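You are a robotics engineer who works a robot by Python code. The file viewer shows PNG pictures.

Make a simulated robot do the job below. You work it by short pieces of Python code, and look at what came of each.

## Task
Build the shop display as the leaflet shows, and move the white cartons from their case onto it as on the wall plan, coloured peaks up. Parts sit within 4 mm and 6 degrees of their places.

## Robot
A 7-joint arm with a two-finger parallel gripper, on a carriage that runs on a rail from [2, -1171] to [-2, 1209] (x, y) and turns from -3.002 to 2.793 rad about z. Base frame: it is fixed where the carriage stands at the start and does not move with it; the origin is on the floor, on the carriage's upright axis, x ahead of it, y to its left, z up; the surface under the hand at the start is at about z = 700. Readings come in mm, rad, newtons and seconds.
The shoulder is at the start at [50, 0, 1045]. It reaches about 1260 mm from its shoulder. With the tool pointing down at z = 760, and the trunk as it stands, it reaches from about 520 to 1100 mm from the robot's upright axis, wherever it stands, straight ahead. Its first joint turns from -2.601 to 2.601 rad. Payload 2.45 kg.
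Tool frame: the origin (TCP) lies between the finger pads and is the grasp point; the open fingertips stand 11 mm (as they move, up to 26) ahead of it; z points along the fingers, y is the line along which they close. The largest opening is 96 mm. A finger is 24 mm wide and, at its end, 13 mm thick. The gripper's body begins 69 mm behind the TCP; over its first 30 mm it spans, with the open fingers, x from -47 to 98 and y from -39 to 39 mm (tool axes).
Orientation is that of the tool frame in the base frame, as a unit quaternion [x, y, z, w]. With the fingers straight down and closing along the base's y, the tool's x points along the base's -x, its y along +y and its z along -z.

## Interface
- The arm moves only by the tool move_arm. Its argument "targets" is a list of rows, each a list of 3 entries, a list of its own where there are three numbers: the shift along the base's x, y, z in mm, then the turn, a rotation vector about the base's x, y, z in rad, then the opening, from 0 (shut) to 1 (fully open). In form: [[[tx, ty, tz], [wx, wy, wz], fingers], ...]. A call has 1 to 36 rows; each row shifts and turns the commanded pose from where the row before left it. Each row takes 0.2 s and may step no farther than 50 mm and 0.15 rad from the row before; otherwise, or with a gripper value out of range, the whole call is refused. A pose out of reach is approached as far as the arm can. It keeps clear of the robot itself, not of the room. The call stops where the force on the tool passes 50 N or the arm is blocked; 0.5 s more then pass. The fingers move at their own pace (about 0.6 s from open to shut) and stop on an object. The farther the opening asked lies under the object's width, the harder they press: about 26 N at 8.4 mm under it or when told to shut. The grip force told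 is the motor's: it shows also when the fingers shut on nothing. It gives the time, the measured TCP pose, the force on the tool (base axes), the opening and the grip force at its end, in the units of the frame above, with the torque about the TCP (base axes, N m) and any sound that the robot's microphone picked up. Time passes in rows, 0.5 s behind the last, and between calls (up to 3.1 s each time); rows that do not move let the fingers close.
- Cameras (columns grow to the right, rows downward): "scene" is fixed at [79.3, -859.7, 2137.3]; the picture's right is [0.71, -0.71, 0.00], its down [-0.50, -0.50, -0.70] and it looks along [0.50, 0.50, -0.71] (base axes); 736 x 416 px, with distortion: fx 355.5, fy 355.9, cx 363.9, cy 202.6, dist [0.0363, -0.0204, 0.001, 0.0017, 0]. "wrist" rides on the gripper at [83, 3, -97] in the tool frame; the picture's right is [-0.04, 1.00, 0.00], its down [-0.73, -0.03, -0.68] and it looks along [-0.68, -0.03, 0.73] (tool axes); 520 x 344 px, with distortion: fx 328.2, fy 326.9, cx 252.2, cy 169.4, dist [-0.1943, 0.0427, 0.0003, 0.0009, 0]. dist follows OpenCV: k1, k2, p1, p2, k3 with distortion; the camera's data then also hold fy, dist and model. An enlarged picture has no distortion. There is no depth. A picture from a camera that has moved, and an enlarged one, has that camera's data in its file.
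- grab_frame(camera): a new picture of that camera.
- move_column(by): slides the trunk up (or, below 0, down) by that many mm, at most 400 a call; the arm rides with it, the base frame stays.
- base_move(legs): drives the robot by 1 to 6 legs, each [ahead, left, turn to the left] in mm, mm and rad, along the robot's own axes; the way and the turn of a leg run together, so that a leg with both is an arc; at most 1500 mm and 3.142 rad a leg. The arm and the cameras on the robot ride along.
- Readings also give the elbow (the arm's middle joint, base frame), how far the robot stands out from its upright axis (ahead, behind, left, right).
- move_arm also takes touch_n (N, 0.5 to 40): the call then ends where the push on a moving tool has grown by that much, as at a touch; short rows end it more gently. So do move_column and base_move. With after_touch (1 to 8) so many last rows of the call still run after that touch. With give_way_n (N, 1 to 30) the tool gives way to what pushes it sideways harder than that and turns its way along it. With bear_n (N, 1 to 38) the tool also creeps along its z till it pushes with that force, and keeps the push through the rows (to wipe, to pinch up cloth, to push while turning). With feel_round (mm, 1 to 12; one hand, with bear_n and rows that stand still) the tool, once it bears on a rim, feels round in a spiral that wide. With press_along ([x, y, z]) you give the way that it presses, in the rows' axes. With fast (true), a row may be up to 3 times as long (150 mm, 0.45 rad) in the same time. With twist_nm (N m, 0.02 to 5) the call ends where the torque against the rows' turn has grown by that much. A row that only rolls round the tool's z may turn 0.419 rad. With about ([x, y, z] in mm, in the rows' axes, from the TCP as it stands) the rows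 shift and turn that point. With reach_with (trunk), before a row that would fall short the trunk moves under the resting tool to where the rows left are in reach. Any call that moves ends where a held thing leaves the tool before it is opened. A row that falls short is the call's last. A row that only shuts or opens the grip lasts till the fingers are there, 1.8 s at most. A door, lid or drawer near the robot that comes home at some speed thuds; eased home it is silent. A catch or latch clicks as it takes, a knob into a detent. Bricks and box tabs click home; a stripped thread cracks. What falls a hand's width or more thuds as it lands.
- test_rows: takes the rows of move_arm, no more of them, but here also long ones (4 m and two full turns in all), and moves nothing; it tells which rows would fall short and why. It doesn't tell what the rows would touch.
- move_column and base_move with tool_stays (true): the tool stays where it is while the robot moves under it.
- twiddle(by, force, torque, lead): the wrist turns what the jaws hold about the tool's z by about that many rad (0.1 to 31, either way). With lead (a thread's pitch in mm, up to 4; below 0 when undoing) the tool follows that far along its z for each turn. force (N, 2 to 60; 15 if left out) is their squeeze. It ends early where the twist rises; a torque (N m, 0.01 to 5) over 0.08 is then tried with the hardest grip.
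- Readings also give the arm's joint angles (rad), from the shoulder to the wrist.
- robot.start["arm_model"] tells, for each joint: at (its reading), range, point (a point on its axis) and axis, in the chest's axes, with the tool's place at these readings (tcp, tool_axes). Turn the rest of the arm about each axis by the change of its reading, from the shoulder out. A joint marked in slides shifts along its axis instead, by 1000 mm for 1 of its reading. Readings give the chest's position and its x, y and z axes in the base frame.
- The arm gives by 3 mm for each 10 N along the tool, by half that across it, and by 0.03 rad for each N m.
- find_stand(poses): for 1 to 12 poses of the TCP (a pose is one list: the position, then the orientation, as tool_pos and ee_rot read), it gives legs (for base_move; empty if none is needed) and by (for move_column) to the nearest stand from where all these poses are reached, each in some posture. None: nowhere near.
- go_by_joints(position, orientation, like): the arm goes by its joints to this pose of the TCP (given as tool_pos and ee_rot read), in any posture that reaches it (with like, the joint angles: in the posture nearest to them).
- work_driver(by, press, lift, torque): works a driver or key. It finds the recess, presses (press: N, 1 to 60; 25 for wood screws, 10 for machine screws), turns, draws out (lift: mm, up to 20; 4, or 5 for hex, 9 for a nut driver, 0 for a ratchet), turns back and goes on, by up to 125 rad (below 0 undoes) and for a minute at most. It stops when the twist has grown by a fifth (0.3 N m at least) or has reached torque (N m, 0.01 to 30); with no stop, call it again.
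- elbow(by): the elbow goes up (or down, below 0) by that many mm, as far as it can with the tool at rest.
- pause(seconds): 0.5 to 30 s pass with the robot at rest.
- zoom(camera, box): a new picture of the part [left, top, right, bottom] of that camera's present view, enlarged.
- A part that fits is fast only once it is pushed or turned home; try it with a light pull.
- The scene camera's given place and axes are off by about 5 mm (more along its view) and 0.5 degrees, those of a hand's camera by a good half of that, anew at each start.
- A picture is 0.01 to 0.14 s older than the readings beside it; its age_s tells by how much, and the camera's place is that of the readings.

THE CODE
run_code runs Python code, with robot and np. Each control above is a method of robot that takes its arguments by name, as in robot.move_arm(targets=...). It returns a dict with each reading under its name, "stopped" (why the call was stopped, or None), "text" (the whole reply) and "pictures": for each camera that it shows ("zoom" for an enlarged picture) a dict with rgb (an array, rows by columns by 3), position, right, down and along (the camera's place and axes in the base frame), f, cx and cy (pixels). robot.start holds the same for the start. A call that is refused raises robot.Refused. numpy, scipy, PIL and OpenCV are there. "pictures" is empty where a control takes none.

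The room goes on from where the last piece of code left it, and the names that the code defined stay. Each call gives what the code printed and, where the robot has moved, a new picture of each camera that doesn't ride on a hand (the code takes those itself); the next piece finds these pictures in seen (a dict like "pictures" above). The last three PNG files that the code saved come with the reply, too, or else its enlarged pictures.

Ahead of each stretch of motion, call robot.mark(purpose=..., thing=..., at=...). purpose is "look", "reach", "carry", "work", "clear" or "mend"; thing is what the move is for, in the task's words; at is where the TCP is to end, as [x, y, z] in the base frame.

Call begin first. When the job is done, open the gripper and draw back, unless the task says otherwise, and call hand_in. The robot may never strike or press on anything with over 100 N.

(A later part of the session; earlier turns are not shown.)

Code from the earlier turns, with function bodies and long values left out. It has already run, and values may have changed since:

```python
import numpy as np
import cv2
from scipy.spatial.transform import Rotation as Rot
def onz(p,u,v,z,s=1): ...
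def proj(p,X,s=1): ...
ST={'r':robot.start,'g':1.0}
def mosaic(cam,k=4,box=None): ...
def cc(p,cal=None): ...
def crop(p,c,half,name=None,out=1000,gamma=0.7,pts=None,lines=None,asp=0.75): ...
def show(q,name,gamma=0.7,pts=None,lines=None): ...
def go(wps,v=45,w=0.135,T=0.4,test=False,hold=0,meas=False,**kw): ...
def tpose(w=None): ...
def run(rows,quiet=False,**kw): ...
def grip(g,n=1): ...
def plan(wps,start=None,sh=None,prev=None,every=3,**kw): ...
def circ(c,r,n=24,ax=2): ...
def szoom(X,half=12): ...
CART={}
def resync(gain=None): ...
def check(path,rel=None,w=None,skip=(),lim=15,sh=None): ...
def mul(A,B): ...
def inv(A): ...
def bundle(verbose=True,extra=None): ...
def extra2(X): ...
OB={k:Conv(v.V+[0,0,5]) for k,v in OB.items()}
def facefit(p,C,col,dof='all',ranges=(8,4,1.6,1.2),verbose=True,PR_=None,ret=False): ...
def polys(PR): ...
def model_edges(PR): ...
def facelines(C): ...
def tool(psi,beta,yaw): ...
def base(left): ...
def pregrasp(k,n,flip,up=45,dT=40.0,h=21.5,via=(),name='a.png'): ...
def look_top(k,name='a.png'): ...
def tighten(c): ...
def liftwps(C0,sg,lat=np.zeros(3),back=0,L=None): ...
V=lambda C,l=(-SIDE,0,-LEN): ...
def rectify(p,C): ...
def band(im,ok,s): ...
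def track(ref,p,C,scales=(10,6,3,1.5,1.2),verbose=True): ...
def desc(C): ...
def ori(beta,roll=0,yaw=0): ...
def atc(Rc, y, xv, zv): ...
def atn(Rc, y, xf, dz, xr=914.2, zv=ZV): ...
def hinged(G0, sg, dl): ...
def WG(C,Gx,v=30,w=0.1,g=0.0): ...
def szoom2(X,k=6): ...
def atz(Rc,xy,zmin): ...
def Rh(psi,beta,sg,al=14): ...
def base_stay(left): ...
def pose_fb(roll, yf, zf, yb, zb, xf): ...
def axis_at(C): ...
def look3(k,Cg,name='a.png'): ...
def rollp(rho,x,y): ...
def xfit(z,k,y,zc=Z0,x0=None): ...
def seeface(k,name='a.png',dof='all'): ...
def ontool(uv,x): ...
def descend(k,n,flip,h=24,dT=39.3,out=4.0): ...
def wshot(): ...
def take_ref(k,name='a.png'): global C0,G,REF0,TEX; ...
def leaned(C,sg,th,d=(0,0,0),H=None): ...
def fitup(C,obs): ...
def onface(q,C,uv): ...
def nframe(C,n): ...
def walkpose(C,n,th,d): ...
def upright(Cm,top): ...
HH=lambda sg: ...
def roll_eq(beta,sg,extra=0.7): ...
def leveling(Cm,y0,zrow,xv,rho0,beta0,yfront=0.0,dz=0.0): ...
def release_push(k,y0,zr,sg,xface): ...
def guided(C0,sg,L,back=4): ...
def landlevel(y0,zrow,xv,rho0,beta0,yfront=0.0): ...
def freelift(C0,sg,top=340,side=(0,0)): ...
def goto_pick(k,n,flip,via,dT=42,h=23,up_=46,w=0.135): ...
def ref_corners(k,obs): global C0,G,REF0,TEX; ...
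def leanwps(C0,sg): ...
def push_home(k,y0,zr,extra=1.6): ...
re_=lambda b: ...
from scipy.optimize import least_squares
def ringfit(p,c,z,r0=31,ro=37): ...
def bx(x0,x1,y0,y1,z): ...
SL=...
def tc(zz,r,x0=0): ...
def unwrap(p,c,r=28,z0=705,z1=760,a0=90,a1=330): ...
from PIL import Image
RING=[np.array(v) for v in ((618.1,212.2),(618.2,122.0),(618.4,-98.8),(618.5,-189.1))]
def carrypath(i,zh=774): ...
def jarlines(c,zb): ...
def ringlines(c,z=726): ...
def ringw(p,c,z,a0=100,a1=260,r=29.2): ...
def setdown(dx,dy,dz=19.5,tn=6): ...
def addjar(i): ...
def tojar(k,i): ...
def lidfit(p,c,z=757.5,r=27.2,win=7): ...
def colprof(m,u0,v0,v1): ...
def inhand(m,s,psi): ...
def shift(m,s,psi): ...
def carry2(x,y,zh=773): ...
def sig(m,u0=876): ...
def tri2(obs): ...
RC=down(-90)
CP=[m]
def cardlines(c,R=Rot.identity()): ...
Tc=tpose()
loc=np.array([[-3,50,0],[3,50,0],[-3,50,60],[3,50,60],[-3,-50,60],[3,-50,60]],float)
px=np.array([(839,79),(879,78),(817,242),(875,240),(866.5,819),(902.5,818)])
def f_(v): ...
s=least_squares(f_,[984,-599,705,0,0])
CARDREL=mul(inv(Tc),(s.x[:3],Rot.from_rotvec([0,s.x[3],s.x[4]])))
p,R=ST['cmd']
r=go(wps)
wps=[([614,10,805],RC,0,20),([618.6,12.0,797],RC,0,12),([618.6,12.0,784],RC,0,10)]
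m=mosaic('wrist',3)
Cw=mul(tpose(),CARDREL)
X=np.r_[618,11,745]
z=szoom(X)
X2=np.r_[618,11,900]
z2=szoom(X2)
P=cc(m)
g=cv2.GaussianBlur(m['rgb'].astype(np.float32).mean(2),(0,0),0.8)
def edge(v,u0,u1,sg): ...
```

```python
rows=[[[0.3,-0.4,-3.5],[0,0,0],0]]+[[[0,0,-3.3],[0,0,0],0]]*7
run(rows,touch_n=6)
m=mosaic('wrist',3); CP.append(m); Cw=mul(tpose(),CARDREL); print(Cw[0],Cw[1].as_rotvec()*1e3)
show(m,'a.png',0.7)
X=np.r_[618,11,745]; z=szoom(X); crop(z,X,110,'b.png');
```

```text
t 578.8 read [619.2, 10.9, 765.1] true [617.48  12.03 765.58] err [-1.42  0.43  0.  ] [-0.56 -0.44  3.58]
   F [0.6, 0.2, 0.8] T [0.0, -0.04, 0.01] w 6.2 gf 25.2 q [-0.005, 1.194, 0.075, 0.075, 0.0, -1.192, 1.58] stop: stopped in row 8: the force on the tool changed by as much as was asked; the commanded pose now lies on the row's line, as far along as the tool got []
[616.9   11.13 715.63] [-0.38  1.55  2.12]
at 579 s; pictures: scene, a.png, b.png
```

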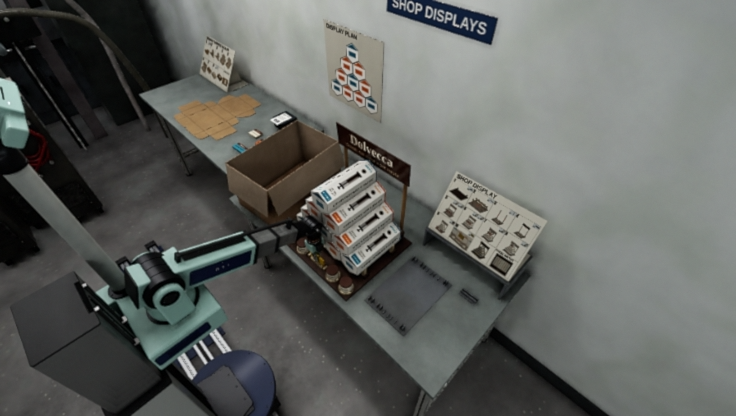

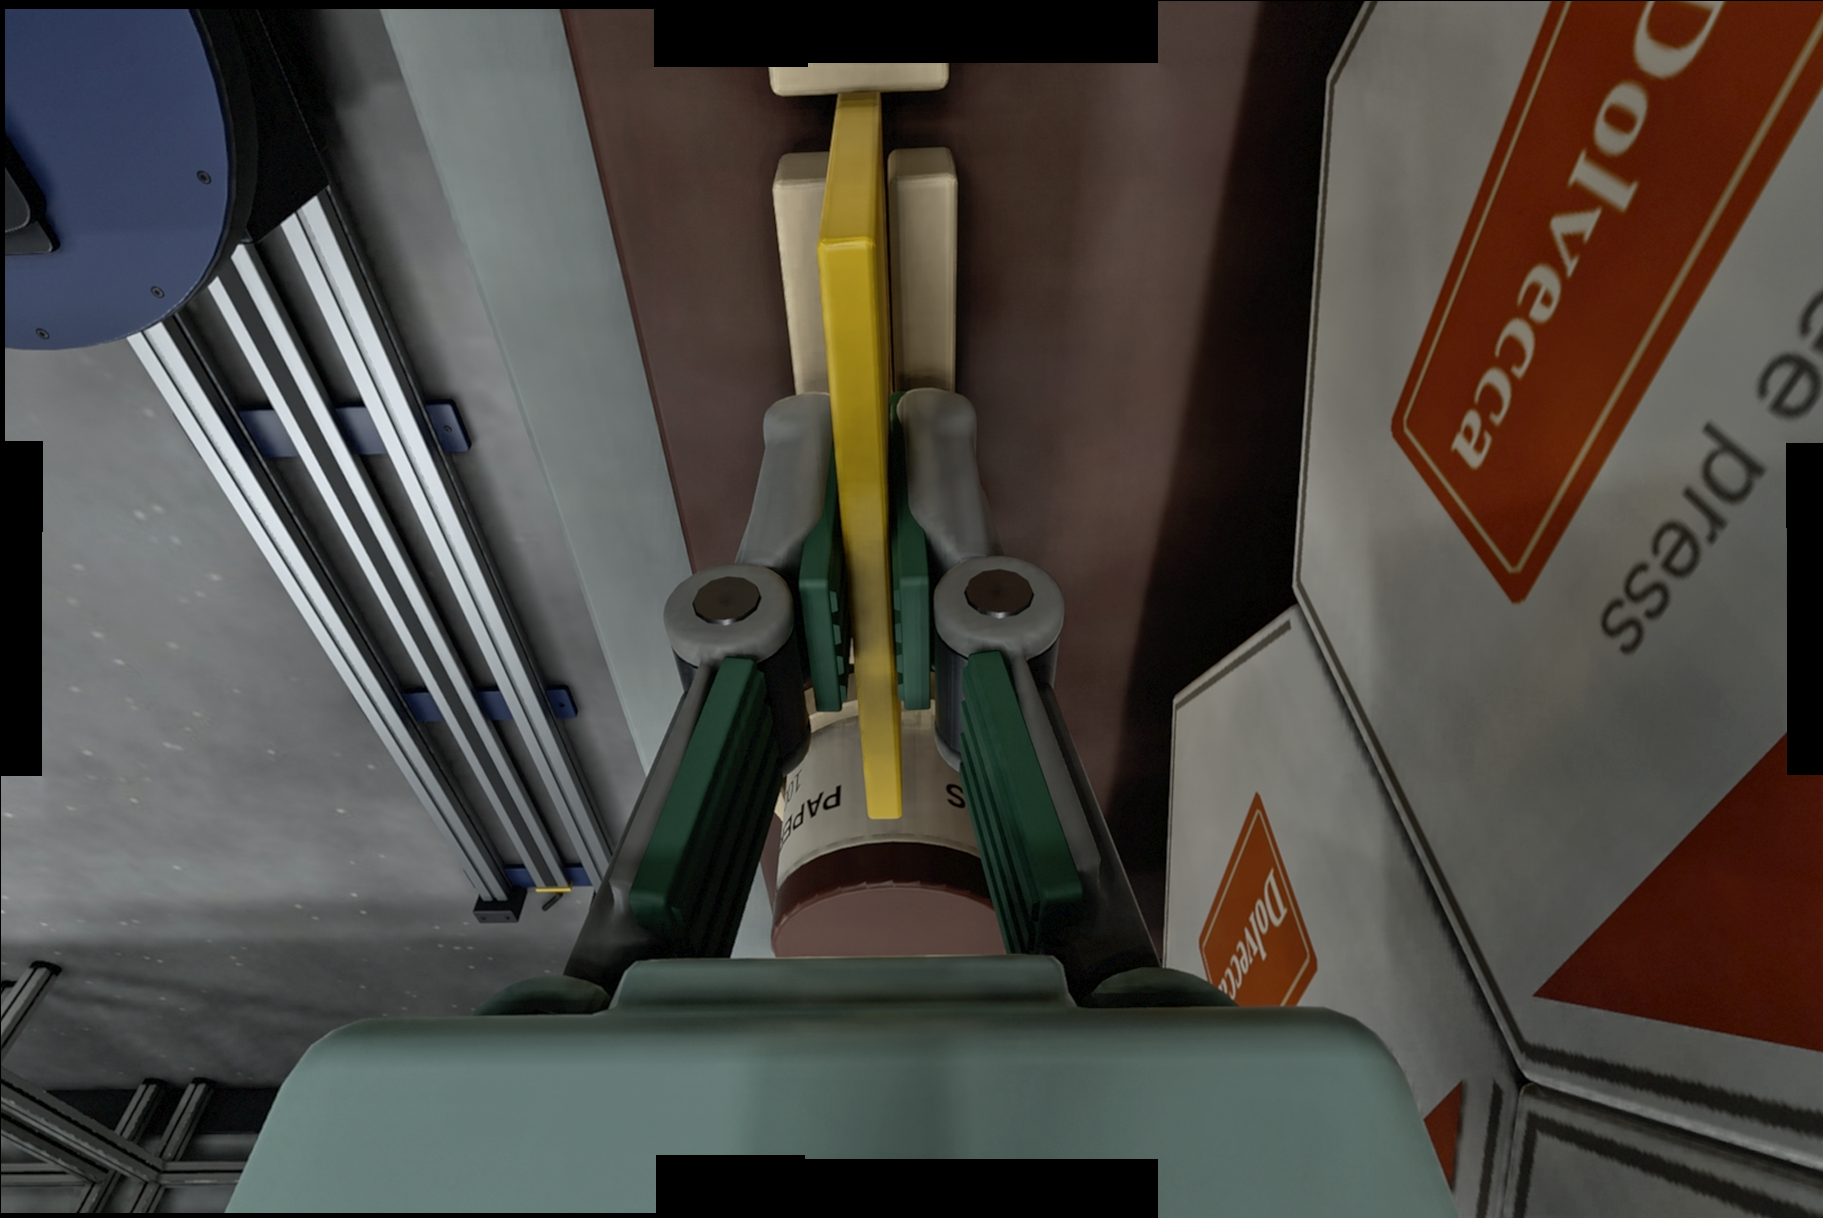

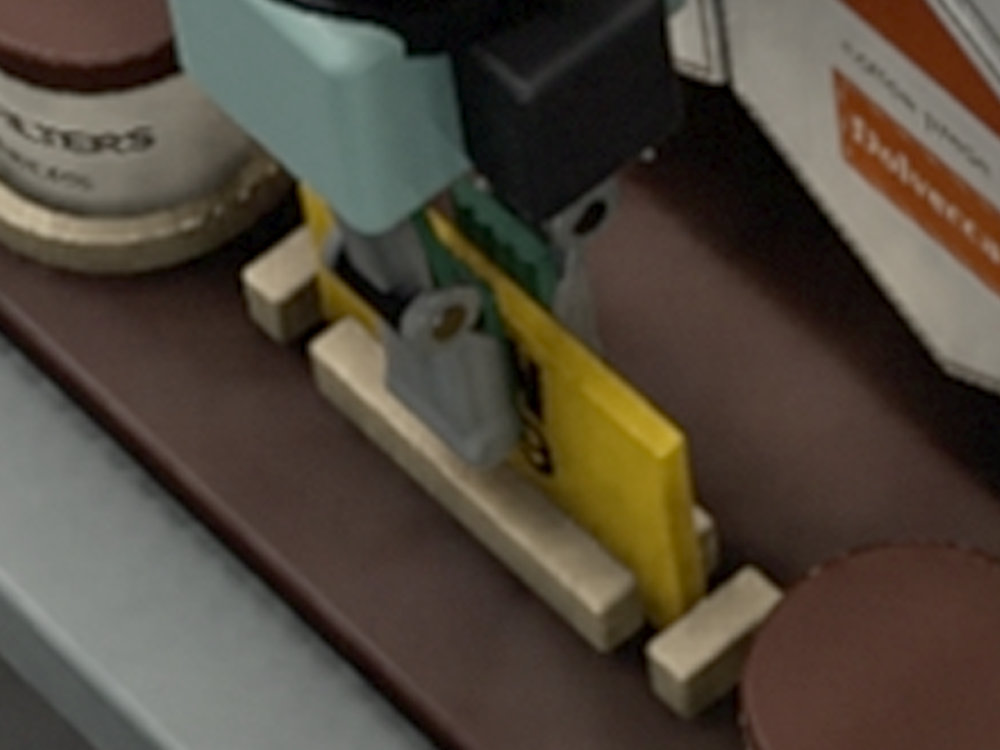

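```python
robot.mark(purpose='clear',thing='price card',at=[505,110,880])
grip(0.26)
assert ST['r']['gripper_width']>20
p,R=ST['cmd']
wps=[(p+[-1,0,58],R,0.26,22),(np.r_[560,30,860],R,0.3,40),(np.r_[505,110,880],R,1.0,40)]
Q=plan(wps,every=0); t=go(wps,test=True)
go(wps)
X=np.r_[640,11,760]; z=szoom(X); show(z,'a.png',0.6)
X=np.r_[674,11,950]; z=szoom(X); crop(z,X,300,'b.png',lines=sum([facelines(CART[j]['pose'])[:3] for j in CART],[]))
m=mosaic('wrist',3); show(m,'c.png',0.7)
```

```text
t 579.4 read [619.1, 10.5, 767.7] true [617.68  12.07 766.14] err [-1.22  0.47  0.56] [ 0.02 -1.22  4.97]
   F [-0.7, 0.4, -0.5] T [0.01, -0.03, 0.02] w 24.9 gf 0.1 q [-0.005, 1.197, 0.075, 0.075, 0.0, -1.196, 1.58] stop: None []
rows 9 min [ -0.23   1.19 480.64   0.    -1.34   1.58] max [ -0.01   1.34 612.3    0.    -1.19   1.8 ] step [ 0.07  0.03 31.41  0.    0.03  0.07]
9 rows
every row is in reach
t 581.7 read [504.3, 109.1, 881.8] true [504.34 108.33 882.  ] err [-0.66 -1.67  2.  ] [-0.56  2.56  2.97]
   F [0.0, 0.4, -0.3] T [0.04, 0.01, 0.01] w 95.6 gf 0.1 q [-0.218, 1.342, 0.01, 0.01, 0.0, -1.344, 1.794] stop: None []
at 582 s; pictures: scene, a.png, b.png, c.png
```

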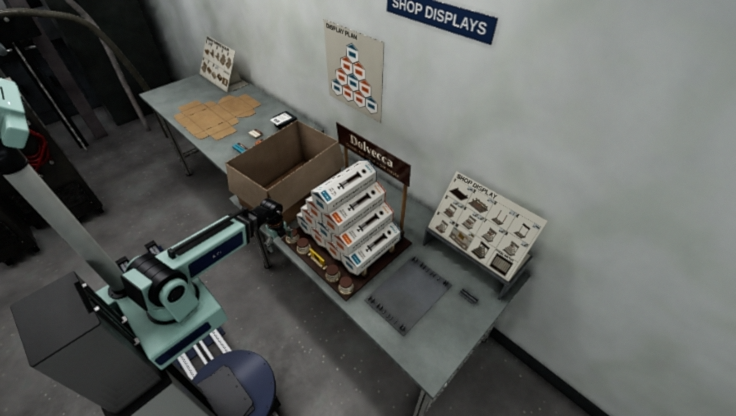

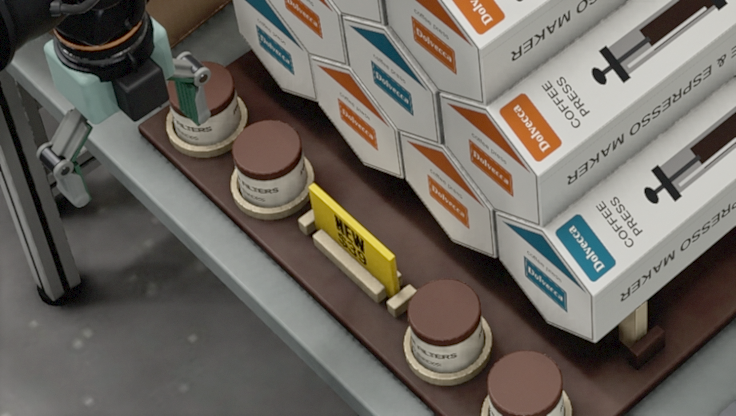

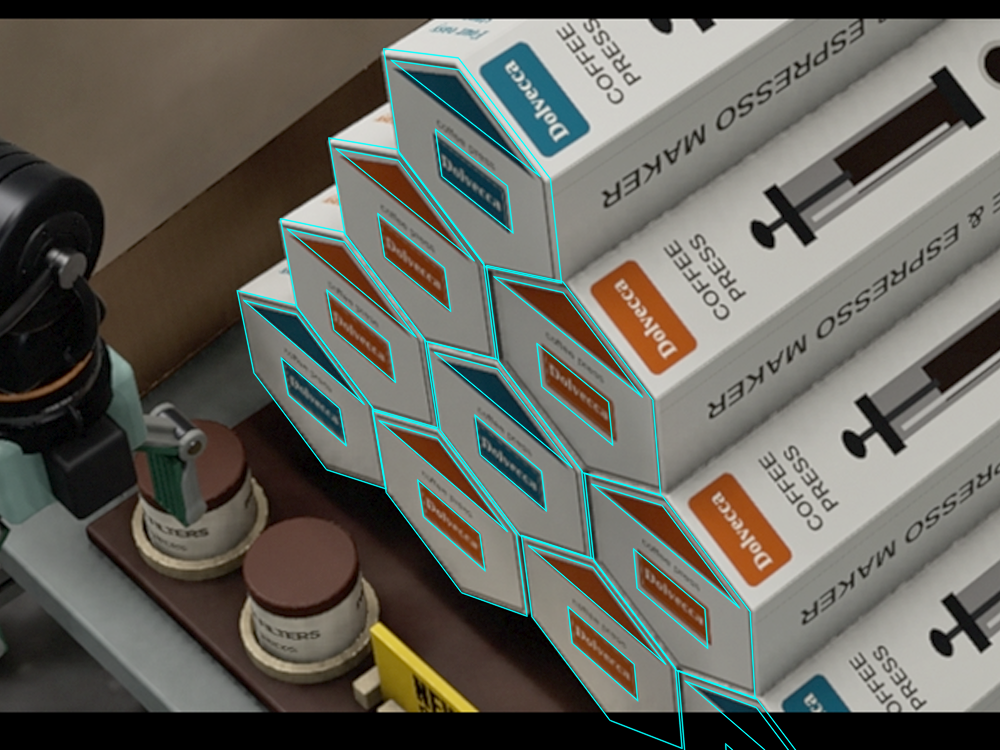

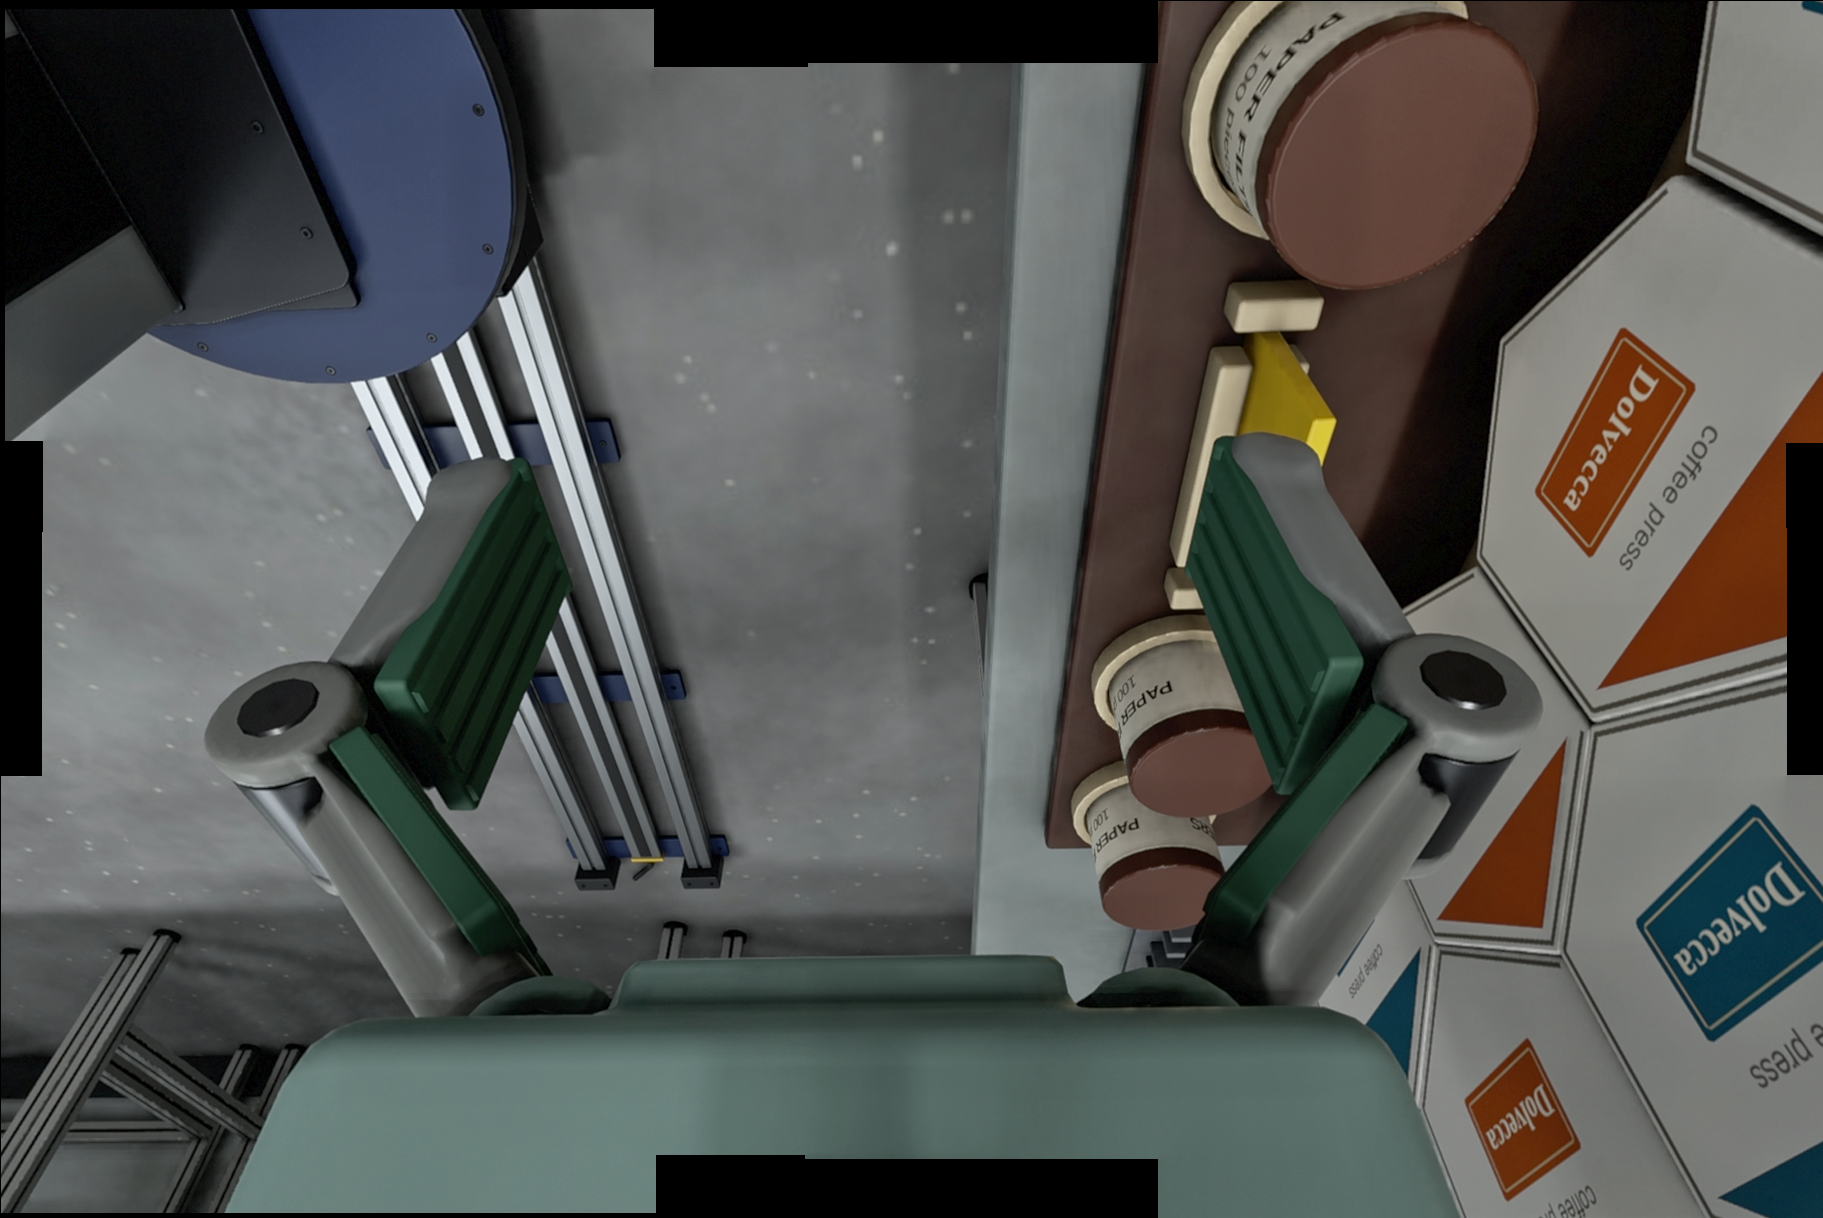

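```python
X=np.r_[618,11,745]; z=szoom(X); q1=crop(z,X,330,'a.png',out=1400,asp=0.62,lines=cardlines((618.4,11.2,715))+[circ((*c,766.5),27.5,48) for c in RING])
W=mosaic('scene',4,box=(215,0,440,305)); show(W,'b.png',0.65)
zz=robot.zoom(camera='scene',box=[290,35,430,125])['pictures']['zoom']; Image.fromarray(cv2.resize(zz['rgb'],None,fx=1.6,fy=1.6,interpolation=cv2.INTER_CUBIC)).save('c.png')
P=cc(m); print('card top +y corner',onz(P,1313,419,775),onz(P,1335,418,775))
```

```text
card top +y corner [614.01  60.51 775.  ] [619.58  60.62 775.  ]
at 582 s; pictures: a.png, b.png, c.png
```

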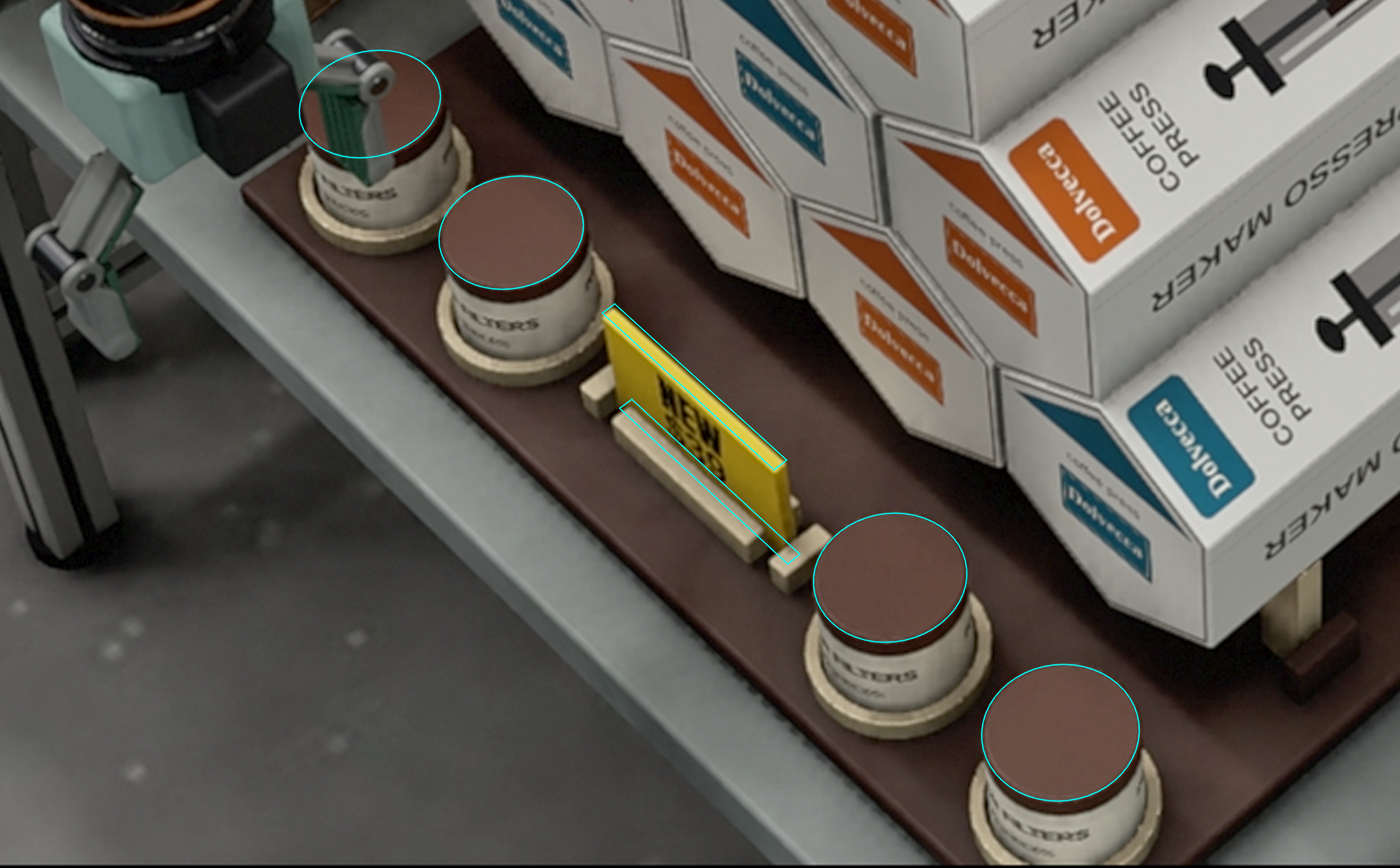

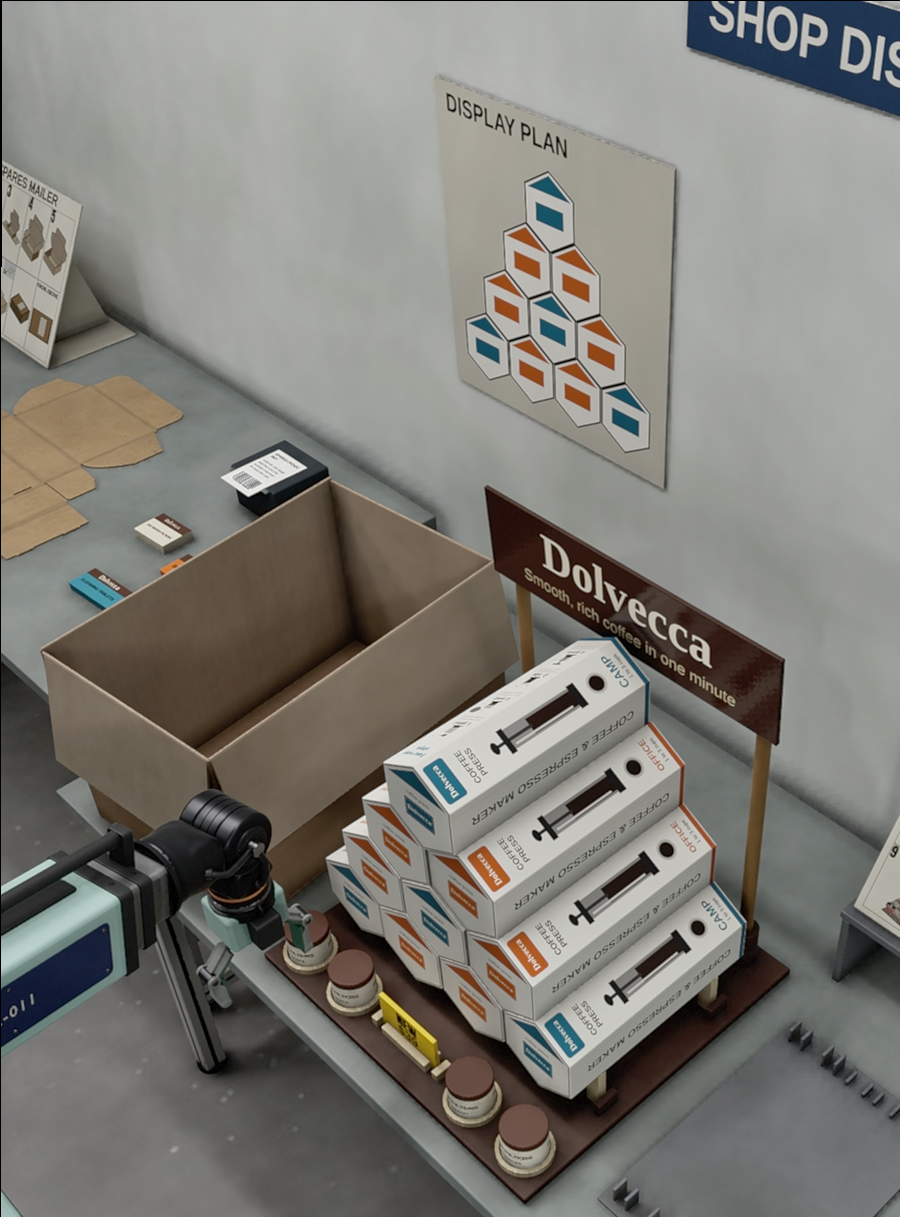

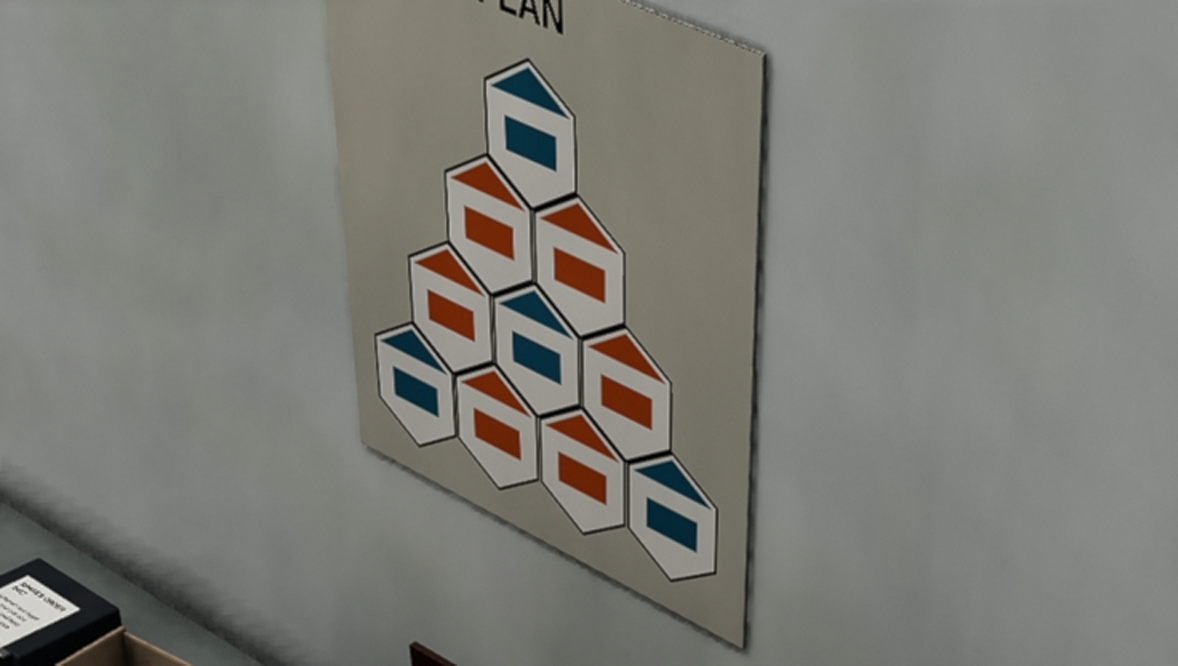

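Request:
hand_in()

```text
Handed in.
```

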